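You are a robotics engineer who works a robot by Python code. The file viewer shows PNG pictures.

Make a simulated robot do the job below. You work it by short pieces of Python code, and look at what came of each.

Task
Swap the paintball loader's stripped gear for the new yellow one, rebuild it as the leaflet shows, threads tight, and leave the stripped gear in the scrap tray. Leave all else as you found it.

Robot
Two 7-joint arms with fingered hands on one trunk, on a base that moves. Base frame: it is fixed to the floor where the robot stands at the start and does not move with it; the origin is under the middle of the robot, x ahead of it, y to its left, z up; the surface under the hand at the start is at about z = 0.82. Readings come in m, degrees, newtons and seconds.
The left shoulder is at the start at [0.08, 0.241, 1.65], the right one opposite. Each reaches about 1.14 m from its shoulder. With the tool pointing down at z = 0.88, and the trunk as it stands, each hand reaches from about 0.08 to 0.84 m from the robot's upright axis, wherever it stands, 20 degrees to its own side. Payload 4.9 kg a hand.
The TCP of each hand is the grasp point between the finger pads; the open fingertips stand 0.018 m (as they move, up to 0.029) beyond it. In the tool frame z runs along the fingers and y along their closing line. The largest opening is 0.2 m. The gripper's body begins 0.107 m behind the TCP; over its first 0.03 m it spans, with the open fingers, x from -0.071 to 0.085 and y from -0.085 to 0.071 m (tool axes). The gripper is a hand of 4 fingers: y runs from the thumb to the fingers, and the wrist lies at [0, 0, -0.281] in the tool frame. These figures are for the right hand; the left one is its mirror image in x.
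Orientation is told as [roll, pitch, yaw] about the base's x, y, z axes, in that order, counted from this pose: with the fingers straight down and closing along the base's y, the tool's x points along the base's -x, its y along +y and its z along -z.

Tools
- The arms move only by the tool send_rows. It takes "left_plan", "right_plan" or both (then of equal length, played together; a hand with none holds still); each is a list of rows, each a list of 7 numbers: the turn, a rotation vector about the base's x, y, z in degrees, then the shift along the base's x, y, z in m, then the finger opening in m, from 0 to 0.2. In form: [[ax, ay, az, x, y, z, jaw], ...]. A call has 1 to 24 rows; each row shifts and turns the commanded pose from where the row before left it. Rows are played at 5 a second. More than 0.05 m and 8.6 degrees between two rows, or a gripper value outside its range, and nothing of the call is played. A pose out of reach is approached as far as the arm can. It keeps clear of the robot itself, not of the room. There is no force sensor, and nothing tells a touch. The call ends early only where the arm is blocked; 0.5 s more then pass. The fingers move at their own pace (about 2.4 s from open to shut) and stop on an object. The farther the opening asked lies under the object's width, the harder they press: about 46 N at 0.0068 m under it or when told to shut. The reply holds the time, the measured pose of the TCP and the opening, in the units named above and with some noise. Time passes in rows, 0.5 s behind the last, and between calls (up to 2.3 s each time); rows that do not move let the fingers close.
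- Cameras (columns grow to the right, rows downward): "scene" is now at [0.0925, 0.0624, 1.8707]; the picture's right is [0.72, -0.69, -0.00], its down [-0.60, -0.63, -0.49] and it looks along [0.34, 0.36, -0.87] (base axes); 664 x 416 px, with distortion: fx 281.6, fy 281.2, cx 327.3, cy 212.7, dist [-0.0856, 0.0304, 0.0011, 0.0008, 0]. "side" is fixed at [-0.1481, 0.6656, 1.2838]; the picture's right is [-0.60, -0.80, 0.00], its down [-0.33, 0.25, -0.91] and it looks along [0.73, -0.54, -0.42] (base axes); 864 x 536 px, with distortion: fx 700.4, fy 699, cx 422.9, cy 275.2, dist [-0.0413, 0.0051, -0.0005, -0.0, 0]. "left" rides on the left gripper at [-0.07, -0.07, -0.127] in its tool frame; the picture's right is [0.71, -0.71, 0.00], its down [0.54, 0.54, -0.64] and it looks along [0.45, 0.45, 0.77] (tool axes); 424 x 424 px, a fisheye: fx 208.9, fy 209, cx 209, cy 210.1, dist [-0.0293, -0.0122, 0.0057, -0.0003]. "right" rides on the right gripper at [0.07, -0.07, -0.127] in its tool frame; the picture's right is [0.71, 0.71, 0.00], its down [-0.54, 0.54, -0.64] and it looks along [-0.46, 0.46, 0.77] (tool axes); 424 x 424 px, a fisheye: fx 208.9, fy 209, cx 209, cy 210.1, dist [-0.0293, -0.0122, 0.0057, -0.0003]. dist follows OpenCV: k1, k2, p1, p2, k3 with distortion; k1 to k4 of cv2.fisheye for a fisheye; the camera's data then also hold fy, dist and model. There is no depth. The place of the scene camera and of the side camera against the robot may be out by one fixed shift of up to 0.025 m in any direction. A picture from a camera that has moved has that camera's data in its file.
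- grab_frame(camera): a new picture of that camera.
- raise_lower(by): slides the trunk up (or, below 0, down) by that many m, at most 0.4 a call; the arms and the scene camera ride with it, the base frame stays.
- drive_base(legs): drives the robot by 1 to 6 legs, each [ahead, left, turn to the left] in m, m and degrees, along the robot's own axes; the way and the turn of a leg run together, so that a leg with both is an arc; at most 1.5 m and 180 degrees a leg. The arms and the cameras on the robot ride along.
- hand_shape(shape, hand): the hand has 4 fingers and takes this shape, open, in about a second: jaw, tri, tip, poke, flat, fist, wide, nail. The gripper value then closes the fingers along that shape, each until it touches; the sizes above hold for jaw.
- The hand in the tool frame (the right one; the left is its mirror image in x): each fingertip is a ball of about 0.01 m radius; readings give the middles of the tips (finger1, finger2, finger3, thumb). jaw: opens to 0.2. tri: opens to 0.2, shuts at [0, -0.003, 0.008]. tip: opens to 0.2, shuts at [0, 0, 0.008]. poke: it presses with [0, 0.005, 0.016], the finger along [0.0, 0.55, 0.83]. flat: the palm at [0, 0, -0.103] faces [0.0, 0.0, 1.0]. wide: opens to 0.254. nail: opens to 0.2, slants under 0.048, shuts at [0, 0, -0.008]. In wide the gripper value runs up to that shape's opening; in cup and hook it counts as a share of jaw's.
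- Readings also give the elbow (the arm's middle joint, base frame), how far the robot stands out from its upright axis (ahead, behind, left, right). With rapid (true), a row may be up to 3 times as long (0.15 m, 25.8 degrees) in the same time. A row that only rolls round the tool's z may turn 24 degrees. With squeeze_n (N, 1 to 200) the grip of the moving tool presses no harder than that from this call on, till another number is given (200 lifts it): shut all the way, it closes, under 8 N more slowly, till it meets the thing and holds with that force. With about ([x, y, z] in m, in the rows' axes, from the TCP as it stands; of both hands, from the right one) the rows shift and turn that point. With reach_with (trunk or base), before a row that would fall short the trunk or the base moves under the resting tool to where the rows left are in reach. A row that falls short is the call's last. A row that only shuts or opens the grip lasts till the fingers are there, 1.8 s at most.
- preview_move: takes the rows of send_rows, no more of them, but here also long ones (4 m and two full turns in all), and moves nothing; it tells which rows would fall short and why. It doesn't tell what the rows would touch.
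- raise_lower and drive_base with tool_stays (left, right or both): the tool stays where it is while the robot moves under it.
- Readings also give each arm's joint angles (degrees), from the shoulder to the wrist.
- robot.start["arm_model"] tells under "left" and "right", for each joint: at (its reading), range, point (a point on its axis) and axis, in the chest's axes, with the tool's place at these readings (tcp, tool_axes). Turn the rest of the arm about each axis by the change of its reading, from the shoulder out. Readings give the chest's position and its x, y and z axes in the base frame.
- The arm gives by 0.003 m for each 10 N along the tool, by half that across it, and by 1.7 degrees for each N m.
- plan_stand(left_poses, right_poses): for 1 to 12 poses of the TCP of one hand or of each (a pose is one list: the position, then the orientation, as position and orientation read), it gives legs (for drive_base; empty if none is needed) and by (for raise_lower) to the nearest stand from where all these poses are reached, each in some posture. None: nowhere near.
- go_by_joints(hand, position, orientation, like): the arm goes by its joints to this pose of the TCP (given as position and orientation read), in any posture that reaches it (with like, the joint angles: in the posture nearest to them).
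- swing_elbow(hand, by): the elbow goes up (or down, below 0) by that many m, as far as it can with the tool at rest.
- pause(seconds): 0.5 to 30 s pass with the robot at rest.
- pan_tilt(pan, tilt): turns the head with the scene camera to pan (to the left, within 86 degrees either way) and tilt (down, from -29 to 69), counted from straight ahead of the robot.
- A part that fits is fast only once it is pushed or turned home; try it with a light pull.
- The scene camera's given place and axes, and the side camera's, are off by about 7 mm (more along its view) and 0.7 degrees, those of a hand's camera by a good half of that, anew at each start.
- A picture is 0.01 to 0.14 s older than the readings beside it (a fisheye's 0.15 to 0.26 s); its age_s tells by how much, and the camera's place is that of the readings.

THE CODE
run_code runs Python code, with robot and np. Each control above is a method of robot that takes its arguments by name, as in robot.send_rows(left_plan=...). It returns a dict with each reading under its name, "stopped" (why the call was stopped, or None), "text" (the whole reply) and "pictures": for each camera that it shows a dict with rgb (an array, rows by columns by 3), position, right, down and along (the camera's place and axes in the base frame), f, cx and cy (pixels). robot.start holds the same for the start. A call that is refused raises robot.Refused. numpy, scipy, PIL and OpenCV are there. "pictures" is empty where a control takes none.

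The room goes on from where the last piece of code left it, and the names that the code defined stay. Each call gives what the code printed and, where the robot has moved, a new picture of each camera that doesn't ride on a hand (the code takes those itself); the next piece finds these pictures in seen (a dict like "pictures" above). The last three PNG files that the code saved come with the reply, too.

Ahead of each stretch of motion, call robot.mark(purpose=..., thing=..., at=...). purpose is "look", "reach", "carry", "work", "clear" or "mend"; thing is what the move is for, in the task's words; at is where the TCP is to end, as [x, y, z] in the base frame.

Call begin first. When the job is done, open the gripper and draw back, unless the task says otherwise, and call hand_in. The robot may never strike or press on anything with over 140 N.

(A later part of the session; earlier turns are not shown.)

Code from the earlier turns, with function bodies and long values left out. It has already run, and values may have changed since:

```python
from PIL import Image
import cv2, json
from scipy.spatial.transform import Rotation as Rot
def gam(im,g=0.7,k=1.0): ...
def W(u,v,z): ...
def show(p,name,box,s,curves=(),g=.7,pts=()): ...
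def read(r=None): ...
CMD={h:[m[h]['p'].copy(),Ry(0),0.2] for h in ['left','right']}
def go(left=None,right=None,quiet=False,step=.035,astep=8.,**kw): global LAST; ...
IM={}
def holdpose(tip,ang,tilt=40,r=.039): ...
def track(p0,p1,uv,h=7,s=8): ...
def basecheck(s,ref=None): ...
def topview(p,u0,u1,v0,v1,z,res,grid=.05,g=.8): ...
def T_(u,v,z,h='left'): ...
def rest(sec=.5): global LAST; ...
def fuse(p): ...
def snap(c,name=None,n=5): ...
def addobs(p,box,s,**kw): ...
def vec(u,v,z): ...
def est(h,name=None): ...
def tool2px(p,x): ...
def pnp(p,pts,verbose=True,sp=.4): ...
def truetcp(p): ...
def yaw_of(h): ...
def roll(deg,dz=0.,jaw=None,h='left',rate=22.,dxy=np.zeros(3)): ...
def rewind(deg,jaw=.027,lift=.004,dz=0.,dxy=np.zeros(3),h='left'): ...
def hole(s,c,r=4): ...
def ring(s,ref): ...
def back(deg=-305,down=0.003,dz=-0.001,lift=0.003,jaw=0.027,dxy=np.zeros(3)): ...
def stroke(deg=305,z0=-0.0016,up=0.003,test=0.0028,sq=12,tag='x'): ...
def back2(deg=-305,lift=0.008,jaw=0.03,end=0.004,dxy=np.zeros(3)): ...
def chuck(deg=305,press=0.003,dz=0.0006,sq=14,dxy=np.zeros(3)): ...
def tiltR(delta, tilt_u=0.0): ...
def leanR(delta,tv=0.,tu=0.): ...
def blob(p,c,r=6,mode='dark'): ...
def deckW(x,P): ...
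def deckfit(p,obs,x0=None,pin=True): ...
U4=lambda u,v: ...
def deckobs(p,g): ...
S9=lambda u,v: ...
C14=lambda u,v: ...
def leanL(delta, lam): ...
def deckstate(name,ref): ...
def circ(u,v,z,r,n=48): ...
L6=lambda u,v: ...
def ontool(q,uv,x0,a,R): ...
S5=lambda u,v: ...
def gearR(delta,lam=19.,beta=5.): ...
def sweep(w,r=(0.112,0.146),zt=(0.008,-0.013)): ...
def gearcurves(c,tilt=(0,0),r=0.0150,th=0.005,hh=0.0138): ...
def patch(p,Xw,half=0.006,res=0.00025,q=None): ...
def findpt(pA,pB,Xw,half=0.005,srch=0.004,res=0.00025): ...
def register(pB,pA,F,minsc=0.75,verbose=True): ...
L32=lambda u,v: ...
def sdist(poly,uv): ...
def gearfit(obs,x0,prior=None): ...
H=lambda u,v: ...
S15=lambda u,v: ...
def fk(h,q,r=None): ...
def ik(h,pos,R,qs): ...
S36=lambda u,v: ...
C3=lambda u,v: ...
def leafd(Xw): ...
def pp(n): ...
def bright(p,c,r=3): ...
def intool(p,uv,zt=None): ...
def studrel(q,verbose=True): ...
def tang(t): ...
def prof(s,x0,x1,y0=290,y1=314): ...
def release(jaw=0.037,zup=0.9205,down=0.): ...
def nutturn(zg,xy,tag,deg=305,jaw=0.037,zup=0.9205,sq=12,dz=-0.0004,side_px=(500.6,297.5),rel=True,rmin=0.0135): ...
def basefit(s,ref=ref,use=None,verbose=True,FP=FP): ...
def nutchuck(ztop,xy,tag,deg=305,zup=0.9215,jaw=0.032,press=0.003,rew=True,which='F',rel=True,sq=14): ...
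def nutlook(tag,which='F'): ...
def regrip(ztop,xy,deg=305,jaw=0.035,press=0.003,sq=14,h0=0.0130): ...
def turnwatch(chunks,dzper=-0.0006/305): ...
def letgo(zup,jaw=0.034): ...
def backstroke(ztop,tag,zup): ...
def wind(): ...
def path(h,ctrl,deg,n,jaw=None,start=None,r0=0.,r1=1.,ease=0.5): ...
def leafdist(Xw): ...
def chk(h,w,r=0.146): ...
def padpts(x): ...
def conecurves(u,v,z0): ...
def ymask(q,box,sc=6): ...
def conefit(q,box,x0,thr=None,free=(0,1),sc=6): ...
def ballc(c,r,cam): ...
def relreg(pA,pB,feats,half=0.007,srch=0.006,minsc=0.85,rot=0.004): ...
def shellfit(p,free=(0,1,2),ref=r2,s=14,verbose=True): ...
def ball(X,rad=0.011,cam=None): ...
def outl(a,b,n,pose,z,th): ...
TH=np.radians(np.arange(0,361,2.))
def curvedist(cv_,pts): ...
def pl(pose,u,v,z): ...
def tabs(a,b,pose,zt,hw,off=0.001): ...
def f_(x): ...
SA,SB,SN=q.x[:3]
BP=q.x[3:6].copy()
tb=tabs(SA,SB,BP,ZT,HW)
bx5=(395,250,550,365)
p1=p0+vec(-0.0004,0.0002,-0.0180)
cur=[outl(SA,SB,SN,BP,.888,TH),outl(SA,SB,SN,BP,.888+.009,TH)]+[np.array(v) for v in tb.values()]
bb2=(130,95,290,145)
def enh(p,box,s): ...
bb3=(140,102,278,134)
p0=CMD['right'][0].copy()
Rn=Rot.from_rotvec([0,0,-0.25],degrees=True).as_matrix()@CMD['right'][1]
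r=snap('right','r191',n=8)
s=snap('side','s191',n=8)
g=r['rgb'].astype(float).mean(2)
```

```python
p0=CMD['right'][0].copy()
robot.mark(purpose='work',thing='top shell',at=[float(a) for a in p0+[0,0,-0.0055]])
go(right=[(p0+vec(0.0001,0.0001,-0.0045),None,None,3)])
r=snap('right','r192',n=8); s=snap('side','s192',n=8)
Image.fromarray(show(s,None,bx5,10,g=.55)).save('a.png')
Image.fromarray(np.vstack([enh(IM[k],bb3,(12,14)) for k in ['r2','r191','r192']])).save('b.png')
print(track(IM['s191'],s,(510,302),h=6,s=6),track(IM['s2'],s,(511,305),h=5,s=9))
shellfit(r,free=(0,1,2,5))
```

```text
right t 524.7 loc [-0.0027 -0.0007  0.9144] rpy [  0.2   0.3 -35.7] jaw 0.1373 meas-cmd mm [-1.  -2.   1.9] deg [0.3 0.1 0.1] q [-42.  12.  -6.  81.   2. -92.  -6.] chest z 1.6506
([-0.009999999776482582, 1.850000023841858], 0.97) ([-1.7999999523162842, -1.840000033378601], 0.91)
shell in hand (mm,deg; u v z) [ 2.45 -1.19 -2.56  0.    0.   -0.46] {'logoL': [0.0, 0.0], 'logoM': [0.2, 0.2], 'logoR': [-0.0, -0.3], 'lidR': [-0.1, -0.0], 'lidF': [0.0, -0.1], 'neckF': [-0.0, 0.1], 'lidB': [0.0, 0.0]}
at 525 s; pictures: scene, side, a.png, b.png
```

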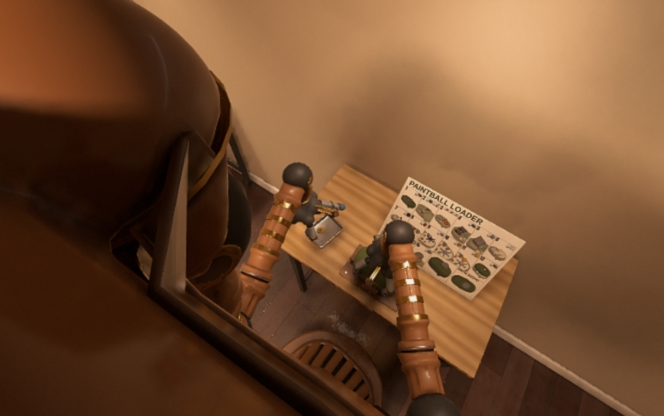

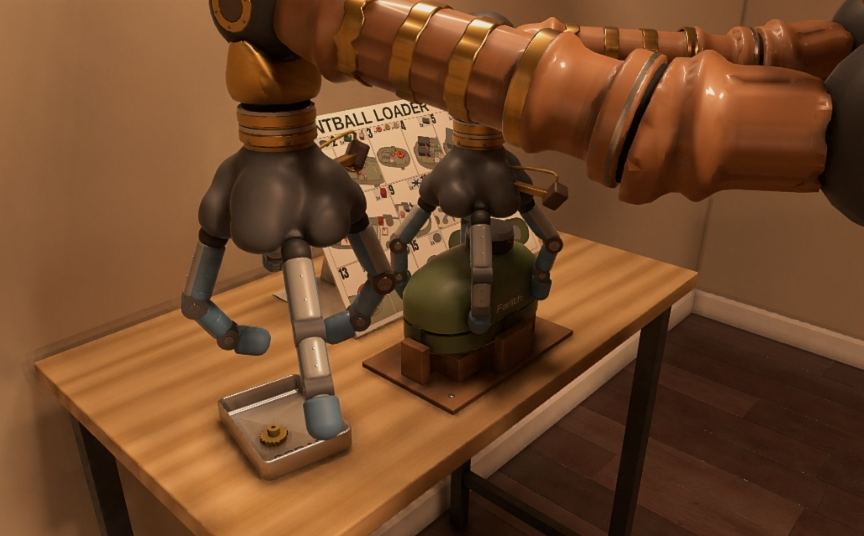

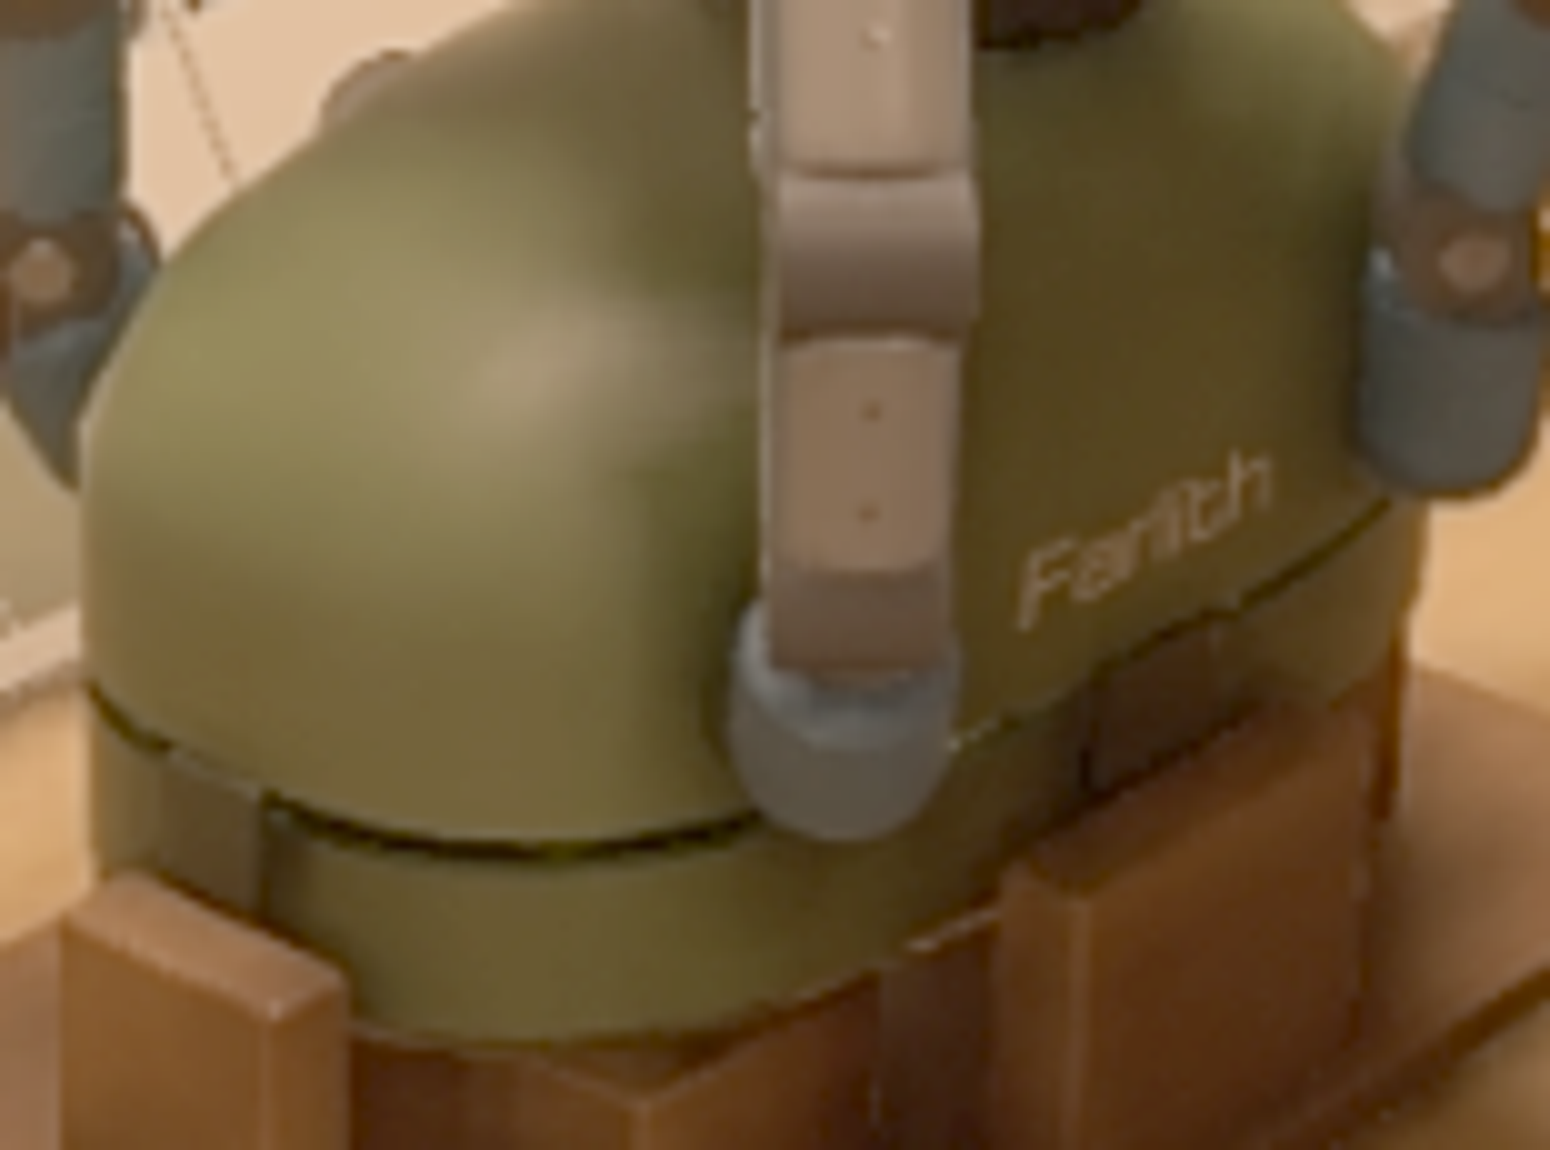

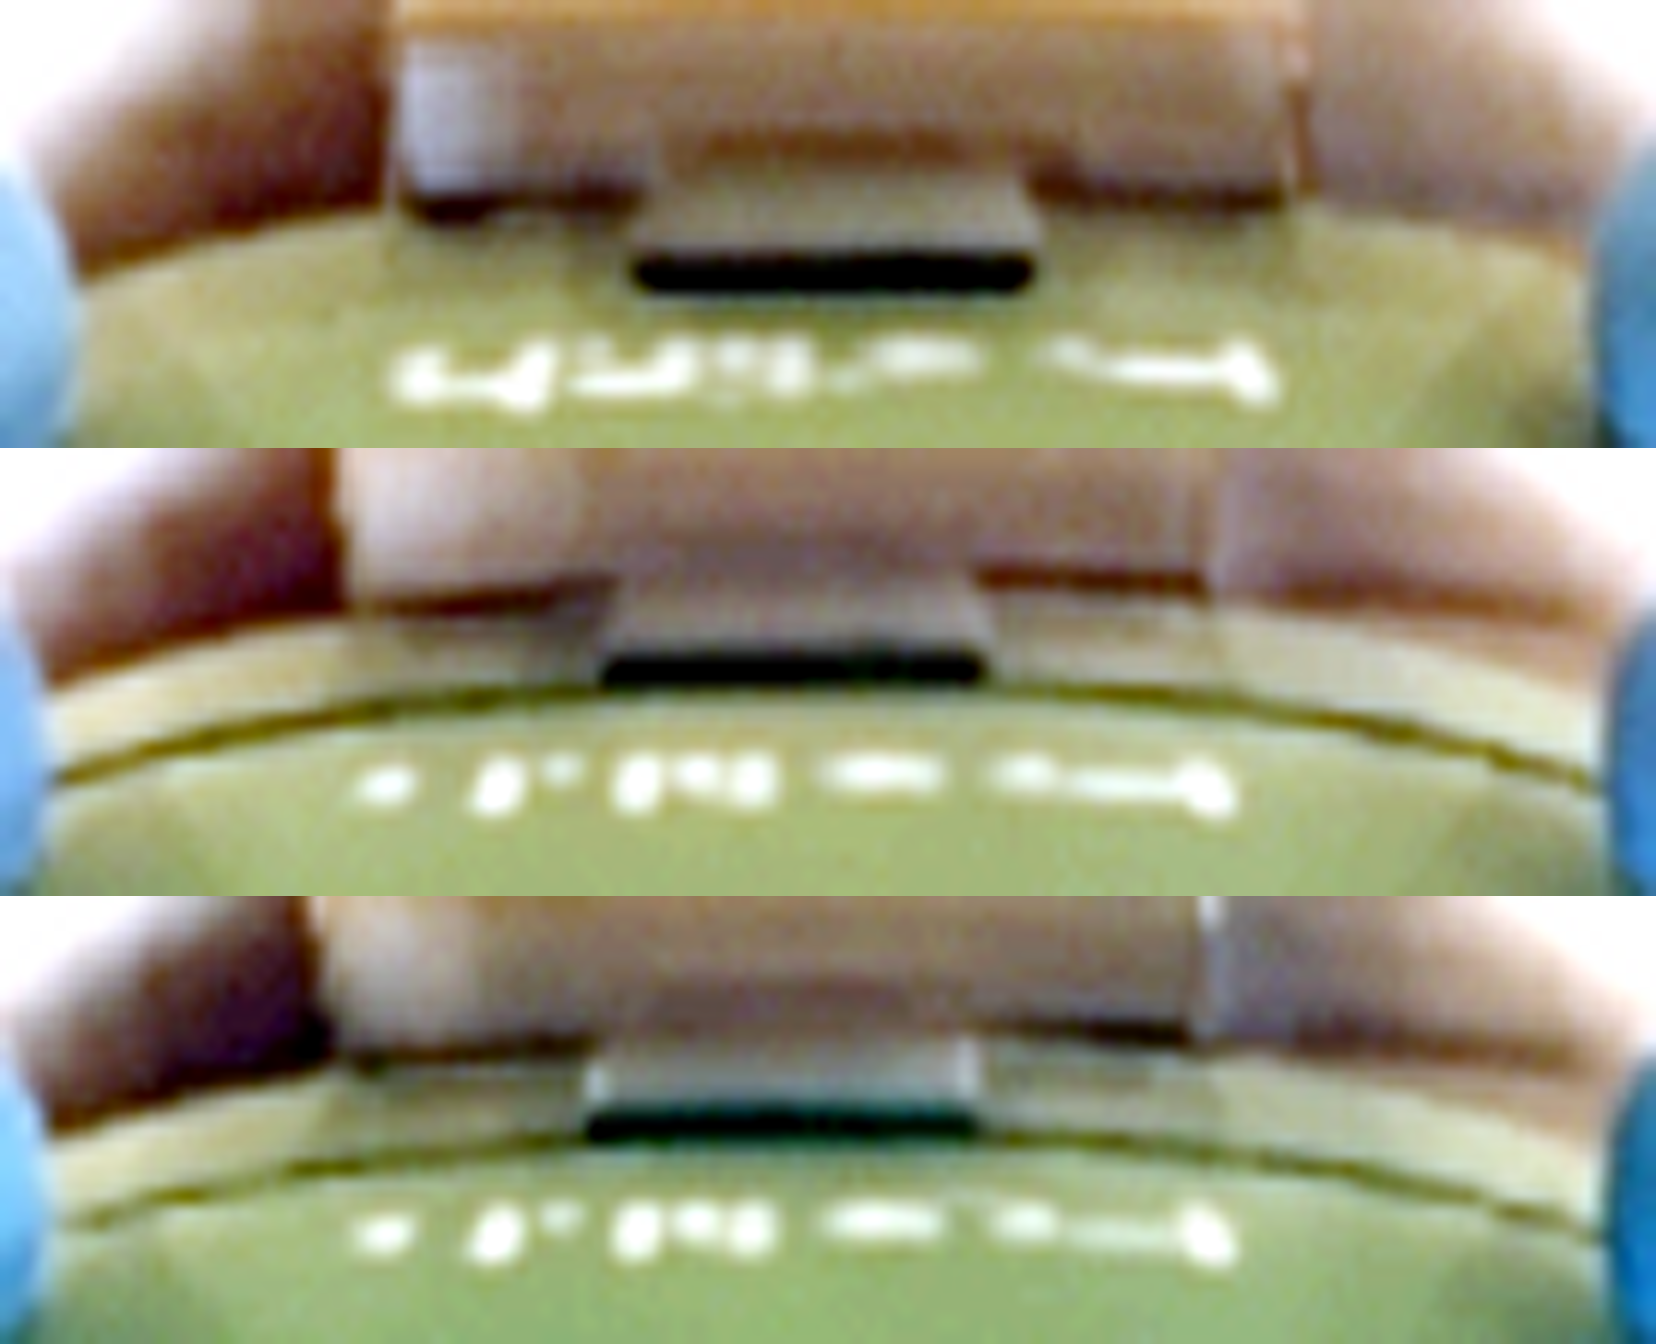

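```python
p0=CMD['right'][0].copy()
go(right=[(p0+vec(0.0005,0.0001,0.0018),None,None,1),(p0+vec(0.0011,0.0003,0.0018),None,None,1),(p0+vec(0.0011,0.0003,-0.0008),None,None,2)])
r=snap('right','r193',n=8); s=snap('side','s193',n=8)
Image.fromarray(show(s,None,bx5,10,g=.55)).save('a.png')
Image.fromarray(np.vstack([enh(IM[k],bb3,(12,14)) for k in ['r2','r192','r193']])).save('b.png')
print(track(IM['s192'],s,(510,304),h=6,s=6),track(IM['s2'],s,(511,305),h=5,s=9))
shellfit(r,free=(0,1,2,5))
```

```text
right t 526.1 loc [-0.0021 -0.0013  0.9108] rpy [ -0.2  -0.2 -35.9] jaw 0.1373 meas-cmd mm [-2.  -1.7 -0.9] deg [-0.3 -0.  -0.1] q [-43.  12.  -6.  81.   1. -92.  -6.] chest z 1.6505
([0.4399999976158142, 1.6799999475479126], 0.91) ([-1.0700000524520874, -0.23000000417232513], 0.96)
shell in hand (mm,deg; u v z) [ 2.23 -1.17 -2.45  0.    0.   -0.38] {'logoL': [0.1, 0.1], 'logoM': [0.3, 0.2], 'logoR': [-0.1, -0.5], 'lidR': [-0.2, -0.0], 'lidF': [0.0, -0.3], 'neckF': [-0.0, 0.2], 'lidB': [0.0, 0.2]}
at 526 s; pictures: scene, side, a.png, b.png
```

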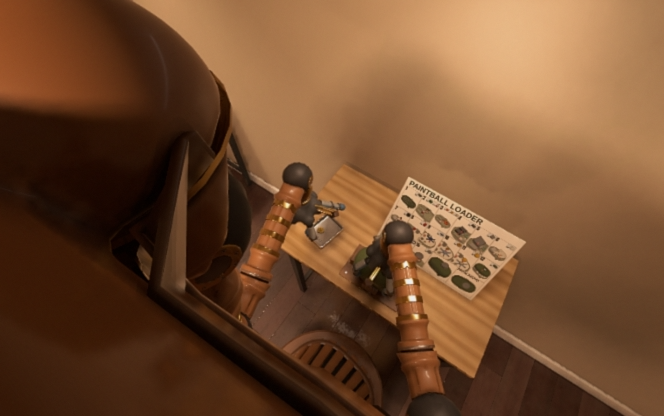

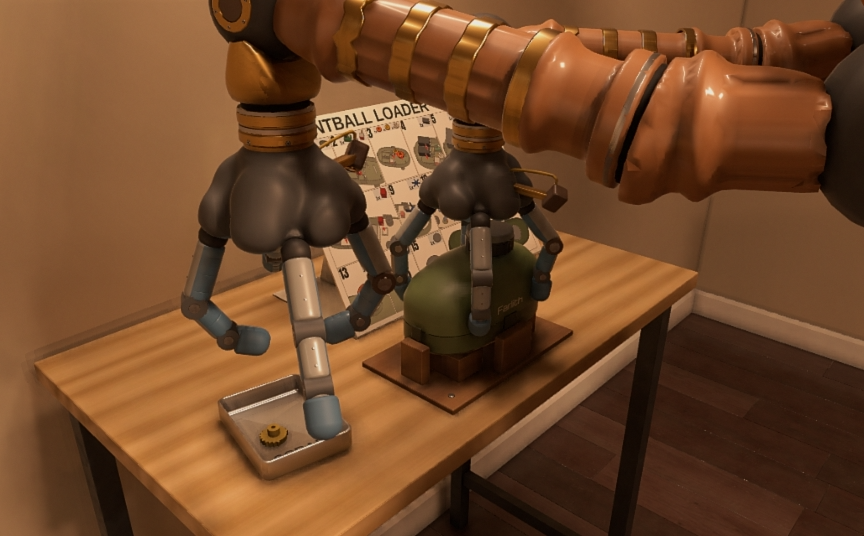

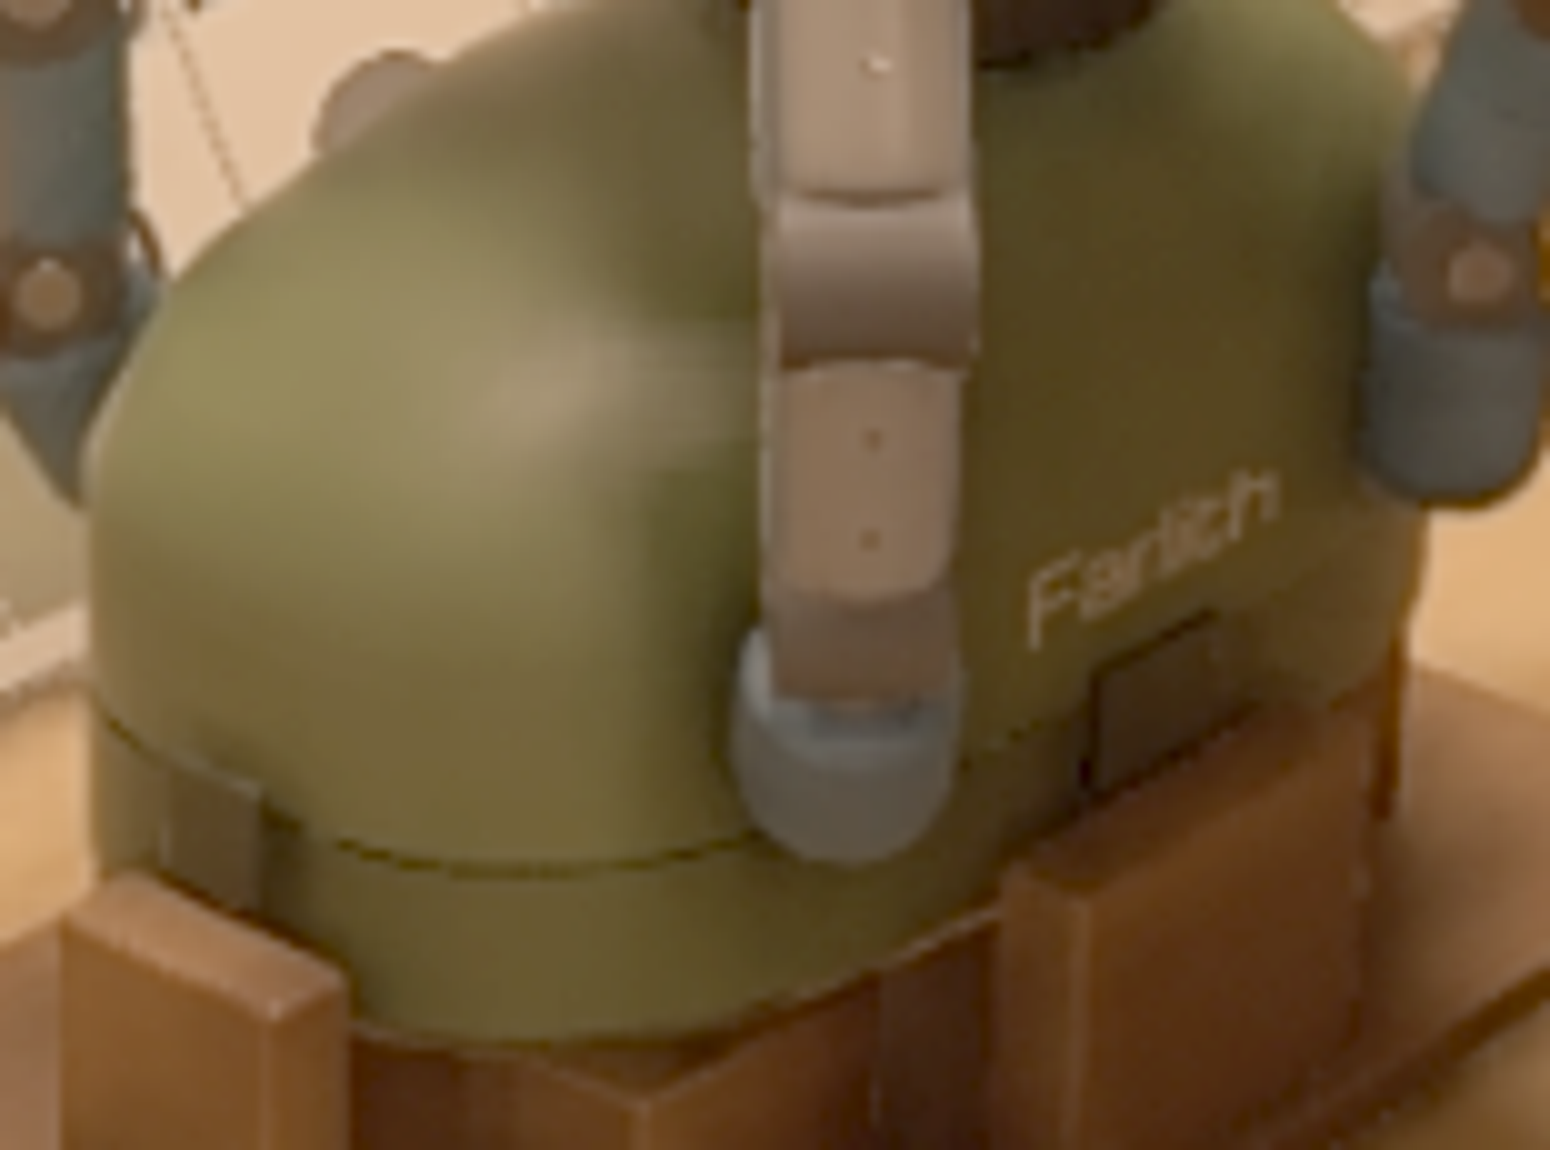

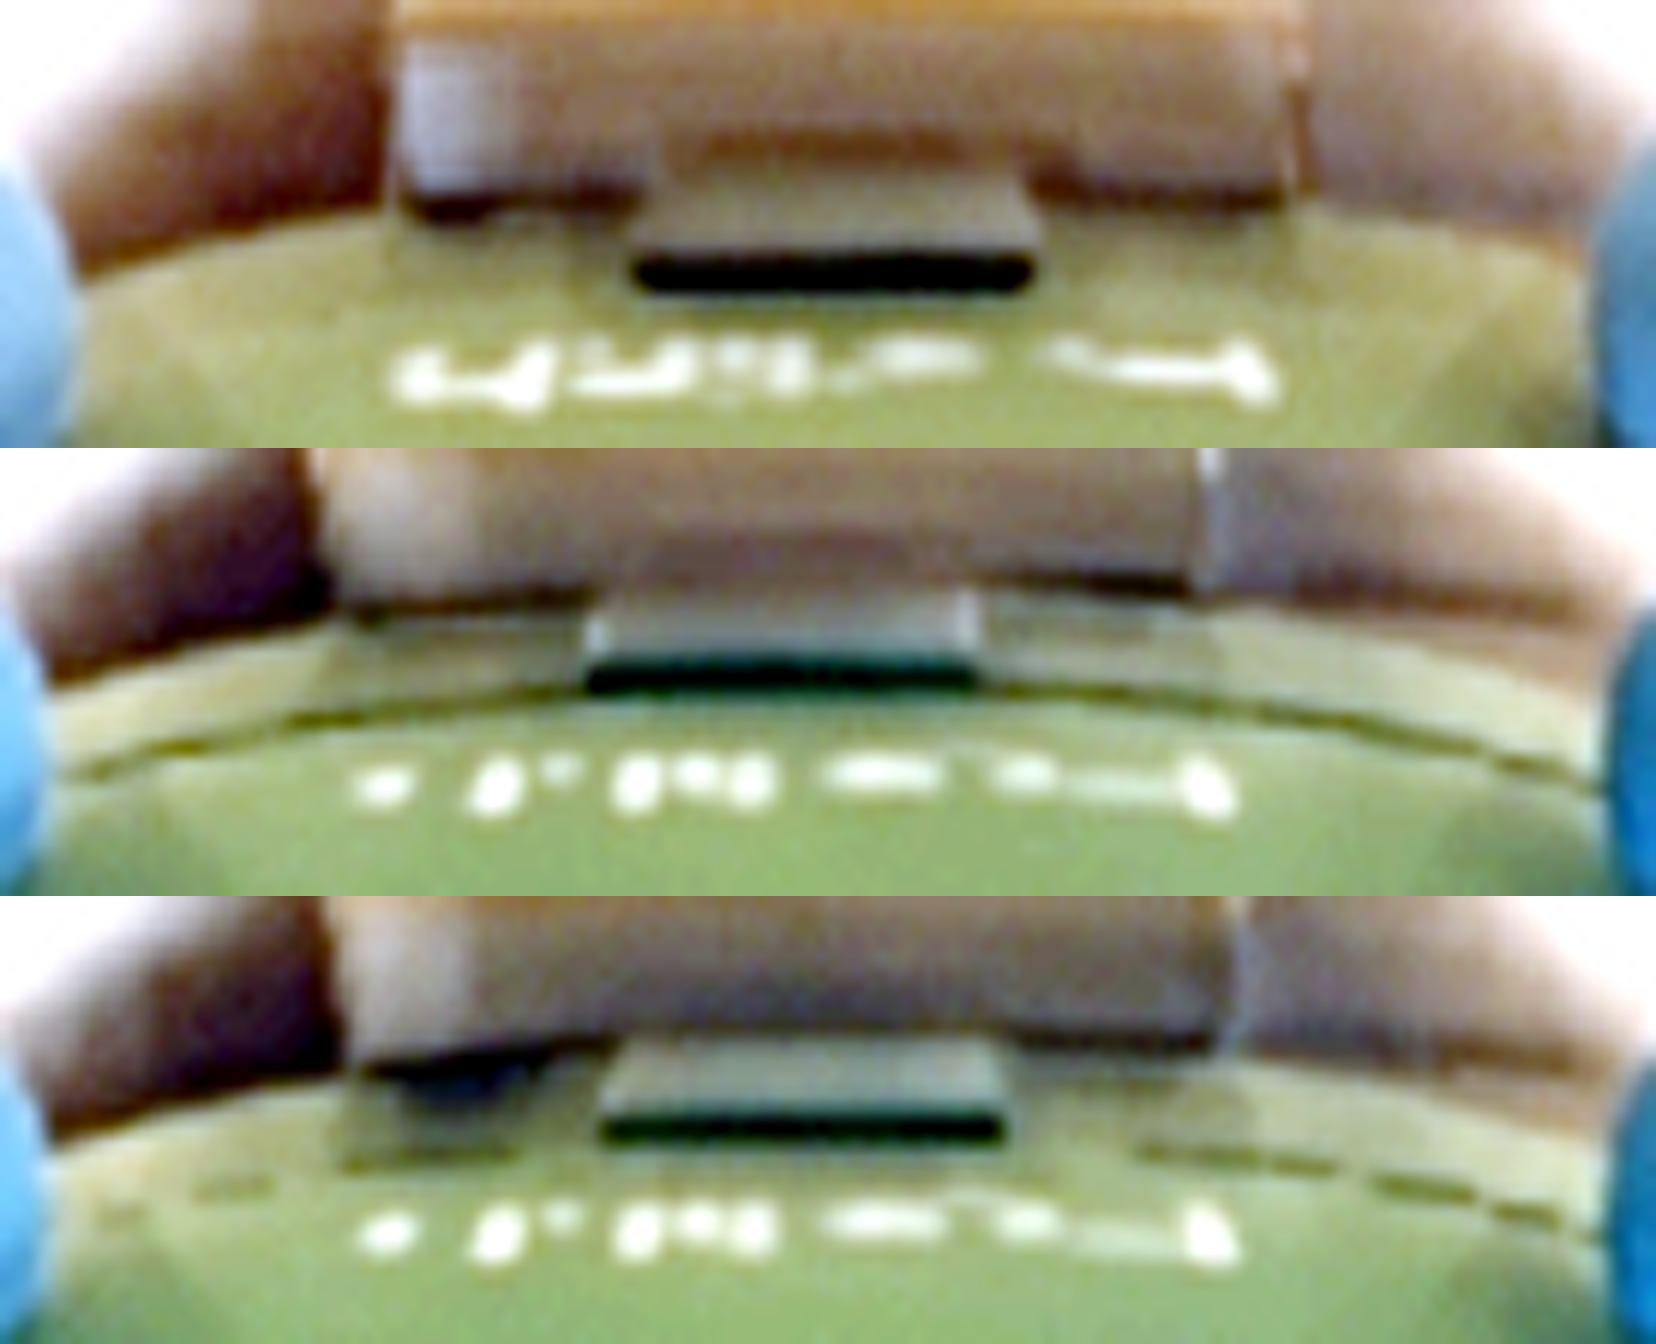

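```python
pS=CMD['right'][0].copy()
robot.mark(purpose='work',thing='top shell',at=[float(a) for a in pS+[0,0,-0.001]])
go(right=[(pS+[0,0,-0.007],None,None,4)])
r=snap('right','r194',n=8); s=snap('side','s194',n=8)
Image.fromarray(show(s,None,bx5,10,g=.55)).save('a.png')
Image.fromarray(np.vstack([enh(IM[k],bb3,(12,14)) for k in ['r2','r193','r194']])).save('b.png')
print(track(IM['s193'],s,(510,305),h=6,s=6),track(IM['s2'],s,(511,305),h=5,s=9))
shellfit(r,free=(0,1,2,5)); print(read()['right']['tips'])
```

```text
right t 527.4 loc [-0.0018 -0.0008  0.9096] rpy [ -0.4   0.1 -35.8] jaw 0.1373 meas-cmd mm [-1.5 -1.9  4.9] deg [-0.3  0.3  0. ] q [-42.  12.  -6.  80.   1. -92.  -6.] chest z 1.6496
([-0.2199999988079071, 0.46000000834465027], 0.97) ([-1.2999999523162842, 0.2199999988079071], 0.95)
shell in hand (mm,deg; u v z) [ 2.23 -1.15 -2.24  0.    0.   -0.26] {'logoL': [-0.1, 0.4], 'logoM': [0.1, -0.0], 'logoR': [0.1, -0.1], 'lidR': [-0.1, -0.0], 'lidF': [0.0, 0.1], 'neckF': [-0.0, -0.5], 'lidB': [0.0, 0.1]}
[[ 0.0775 -0.0009  0.0083]
 [-0.0018  0.0769  0.009 ]
 [-0.0803  0.0005  0.0079]
 [ 0.0003 -0.0801  0.0076]]
at 527 s; pictures: scene, side, a.png, b.png
```

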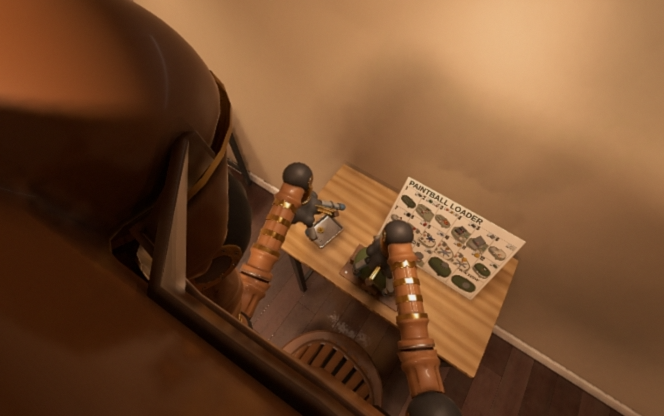

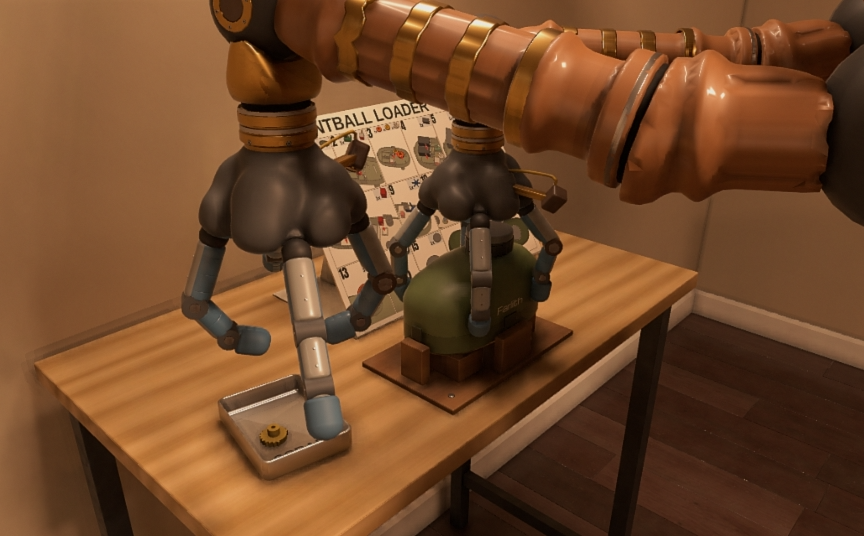

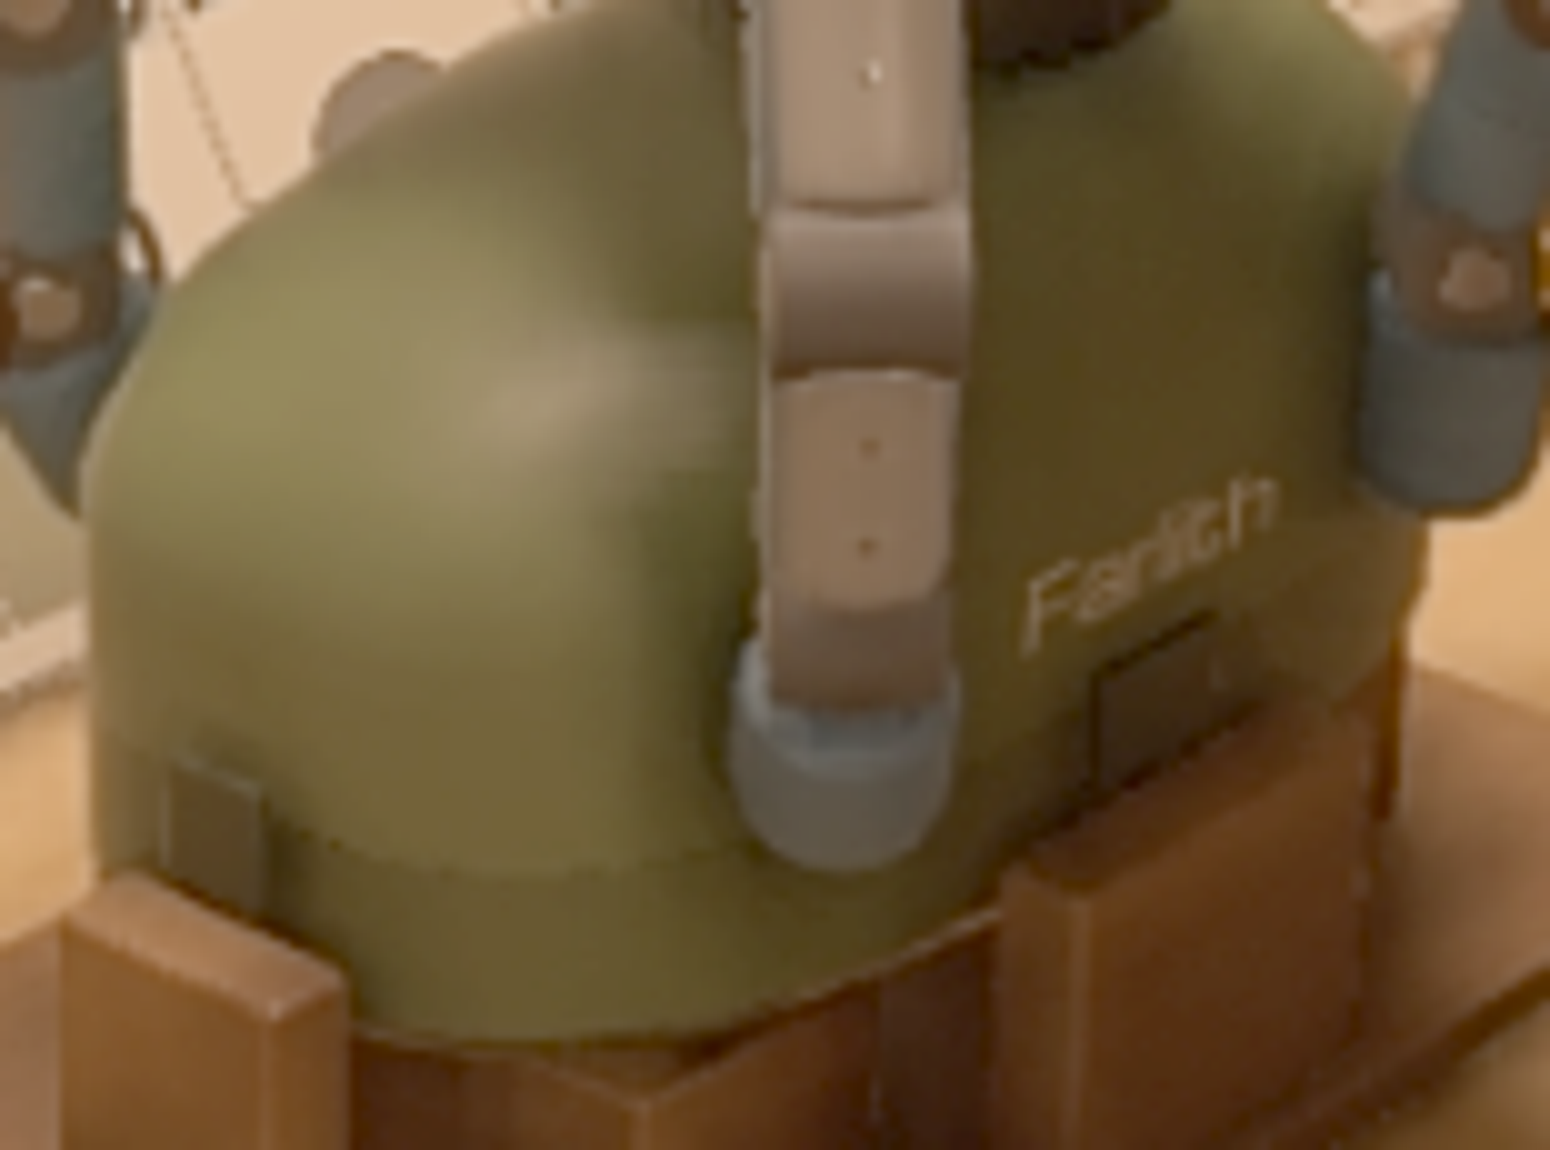

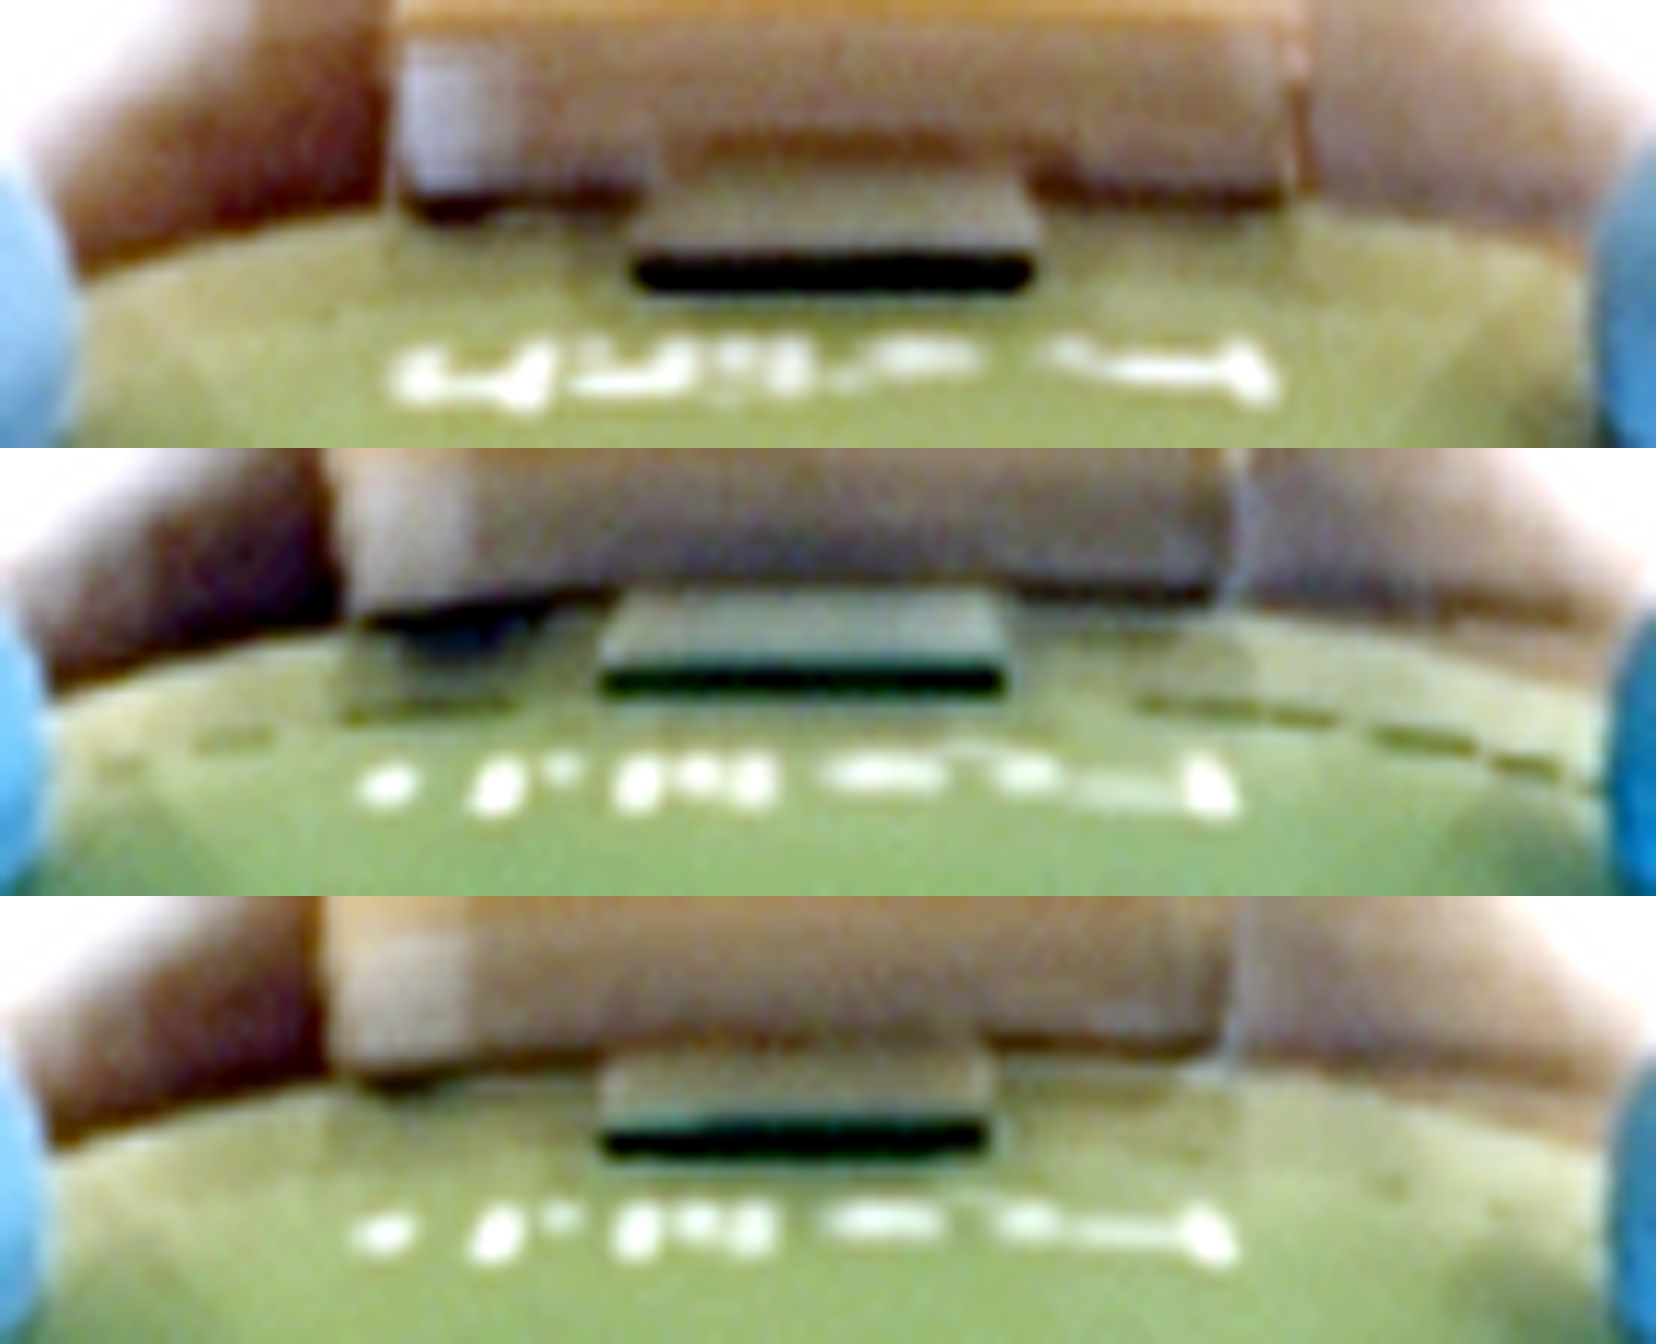

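```python
robot.mark(purpose='work',thing='top shell',at=[float(a) for a in pS+[0,0,0.003]])
go(right=[(pS+[0,0,-0.001],None,None,2),(pS+[0,0,0.003],None,None,2)])
r=snap('right','r195',n=8); s=snap('side','s195',n=8)
Image.fromarray(show(s,None,bx5,10,g=.55)).save('a.png')
for nm,uv in dict(logo=(510,306),tabL=(420,329),tabF=(505,319),bottom=(448,354)).items(): print(nm,track(IM['s194'],s,uv,h=4,s=6))
```

```text
right t 528.7 loc [-0.0015 -0.0009  0.9126] rpy [ -0.3   0.  -35.8] jaw 0.1374 meas-cmd mm [-1.5 -2.3 -2.1] deg [-0.2  0.2  0. ] q [-42.  12.  -6.  81.   1. -92.  -6.] chest z 1.649
logo ([0.5400000214576721, -1.7000000476837158], 0.94)
tabL ([0.5, -1.5099999904632568], 0.92)
tabF ([0.18000000715255737, -1.5499999523162842], 0.9)
bottom ([-2.680000066757202, -1.2100000381469727], 0.89)
at 529 s; pictures: scene, side, a.png
```

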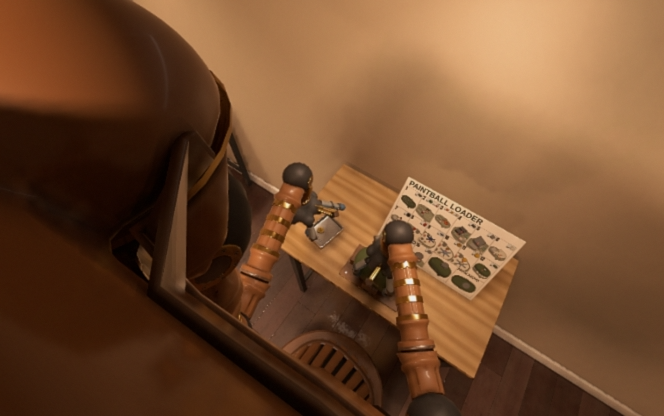

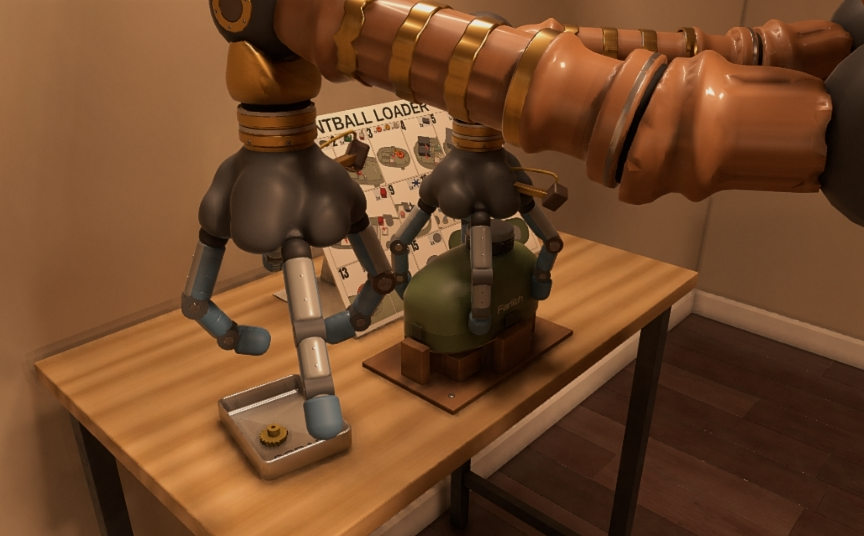

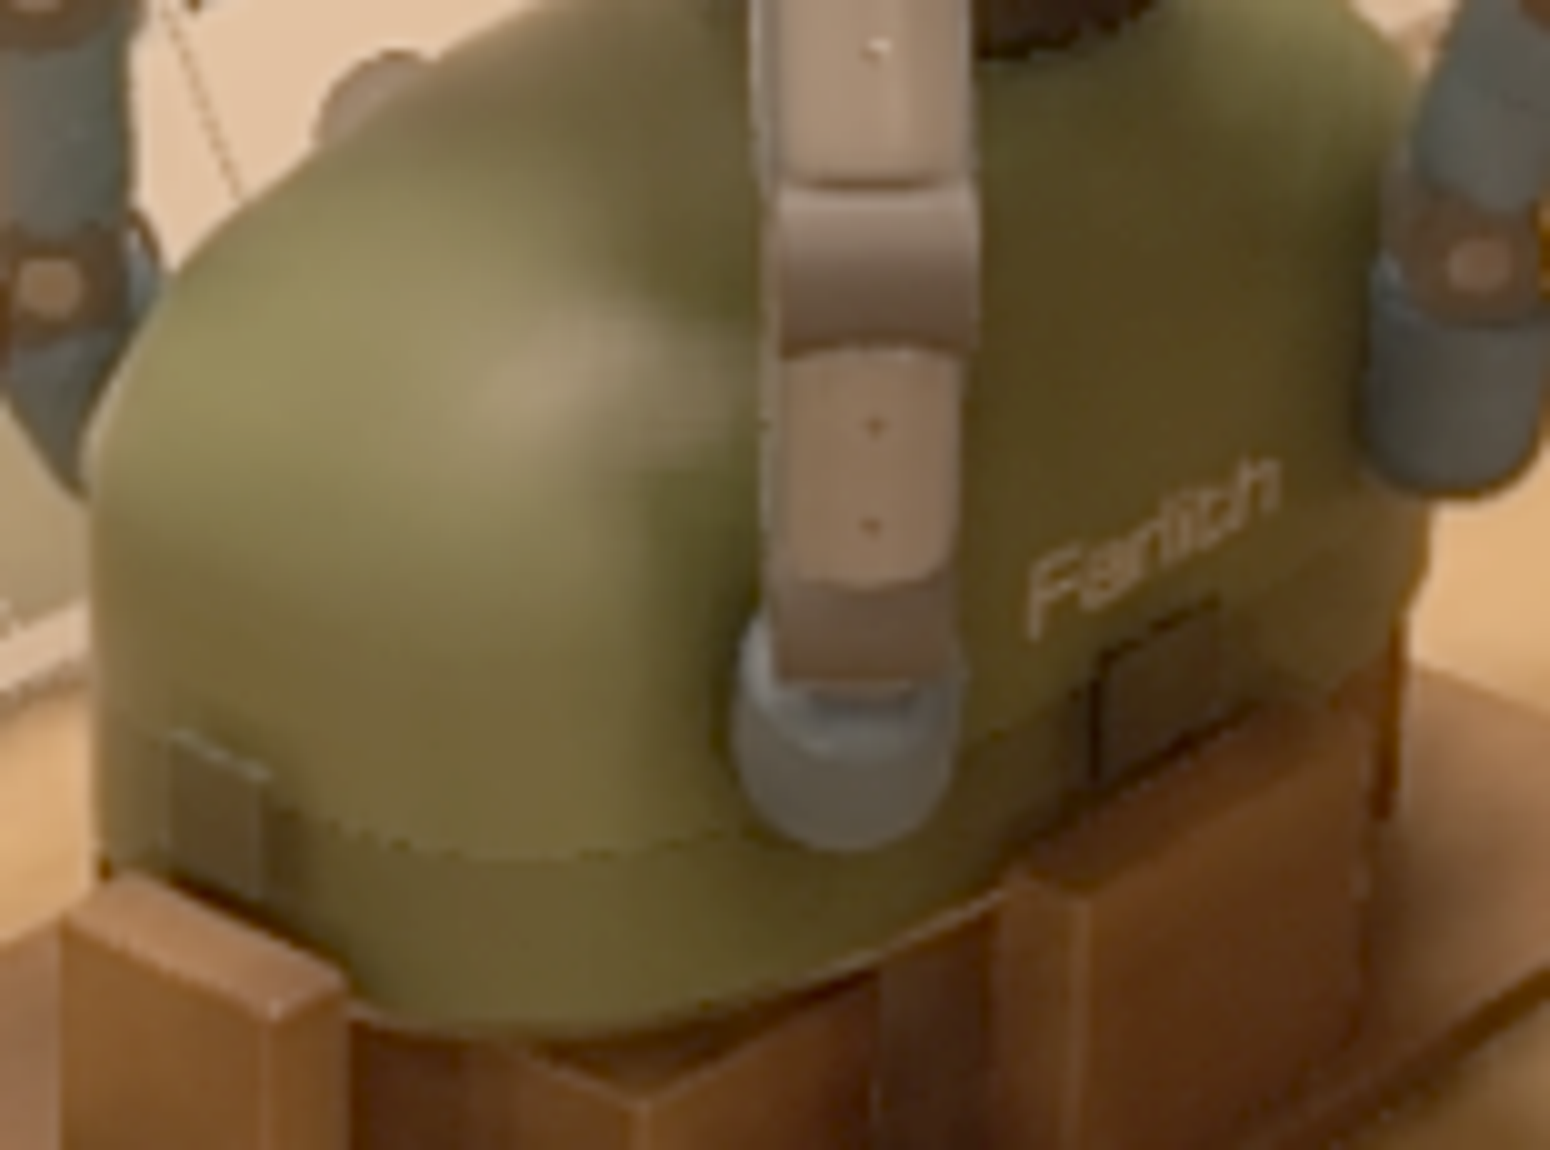

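```python
robot.mark(purpose='clear',thing='top shell',at=[float(a) for a in W(0.26,-0.06,1.05)])
go(right=[(pS+[0,0,-0.002],None,None,3),(None,None,0.18,1)])
print(read()['right']['tips'])
s=snap('side','s196',n=6); r=snap('right','r196')
Image.fromarray(show(s,None,bx5,10,g=.55)).save('a.png')
for nm,uv in dict(logo=(510,306),tabL=(420,329),tabF=(505,319)).items(): print(nm,track(IM['s194'],s,uv,h=4,s=6))
Image.fromarray(gam(r['rgb'],.7)).resize((848,848),Image.BICUBIC).save('b.png')
```

```text
right t 530.9 loc [-0.0016  0.      0.9078] rpy [ -0.2  -0.2 -35.7] jaw 0.1800 meas-cmd mm [-0.6 -2.  -1.9] deg [-0.3 -0.   0.1] q [-42.  12.  -6.  80.   1. -92.  -6.] chest z 1.649
[[ 0.0996 -0.0005  0.0081]
 [-0.0002  0.1001  0.0078]
 [-0.1001  0.0009  0.0085]
 [ 0.0007 -0.1     0.0087]]
logo ([-0.05999999865889549, -0.23000000417232513], 0.98)
tabL ([-0.25, -0.0], 0.95)
tabF ([0.0, -0.20000000298023224], 0.93)
at 531 s; pictures: scene, side, a.png, b.png
```

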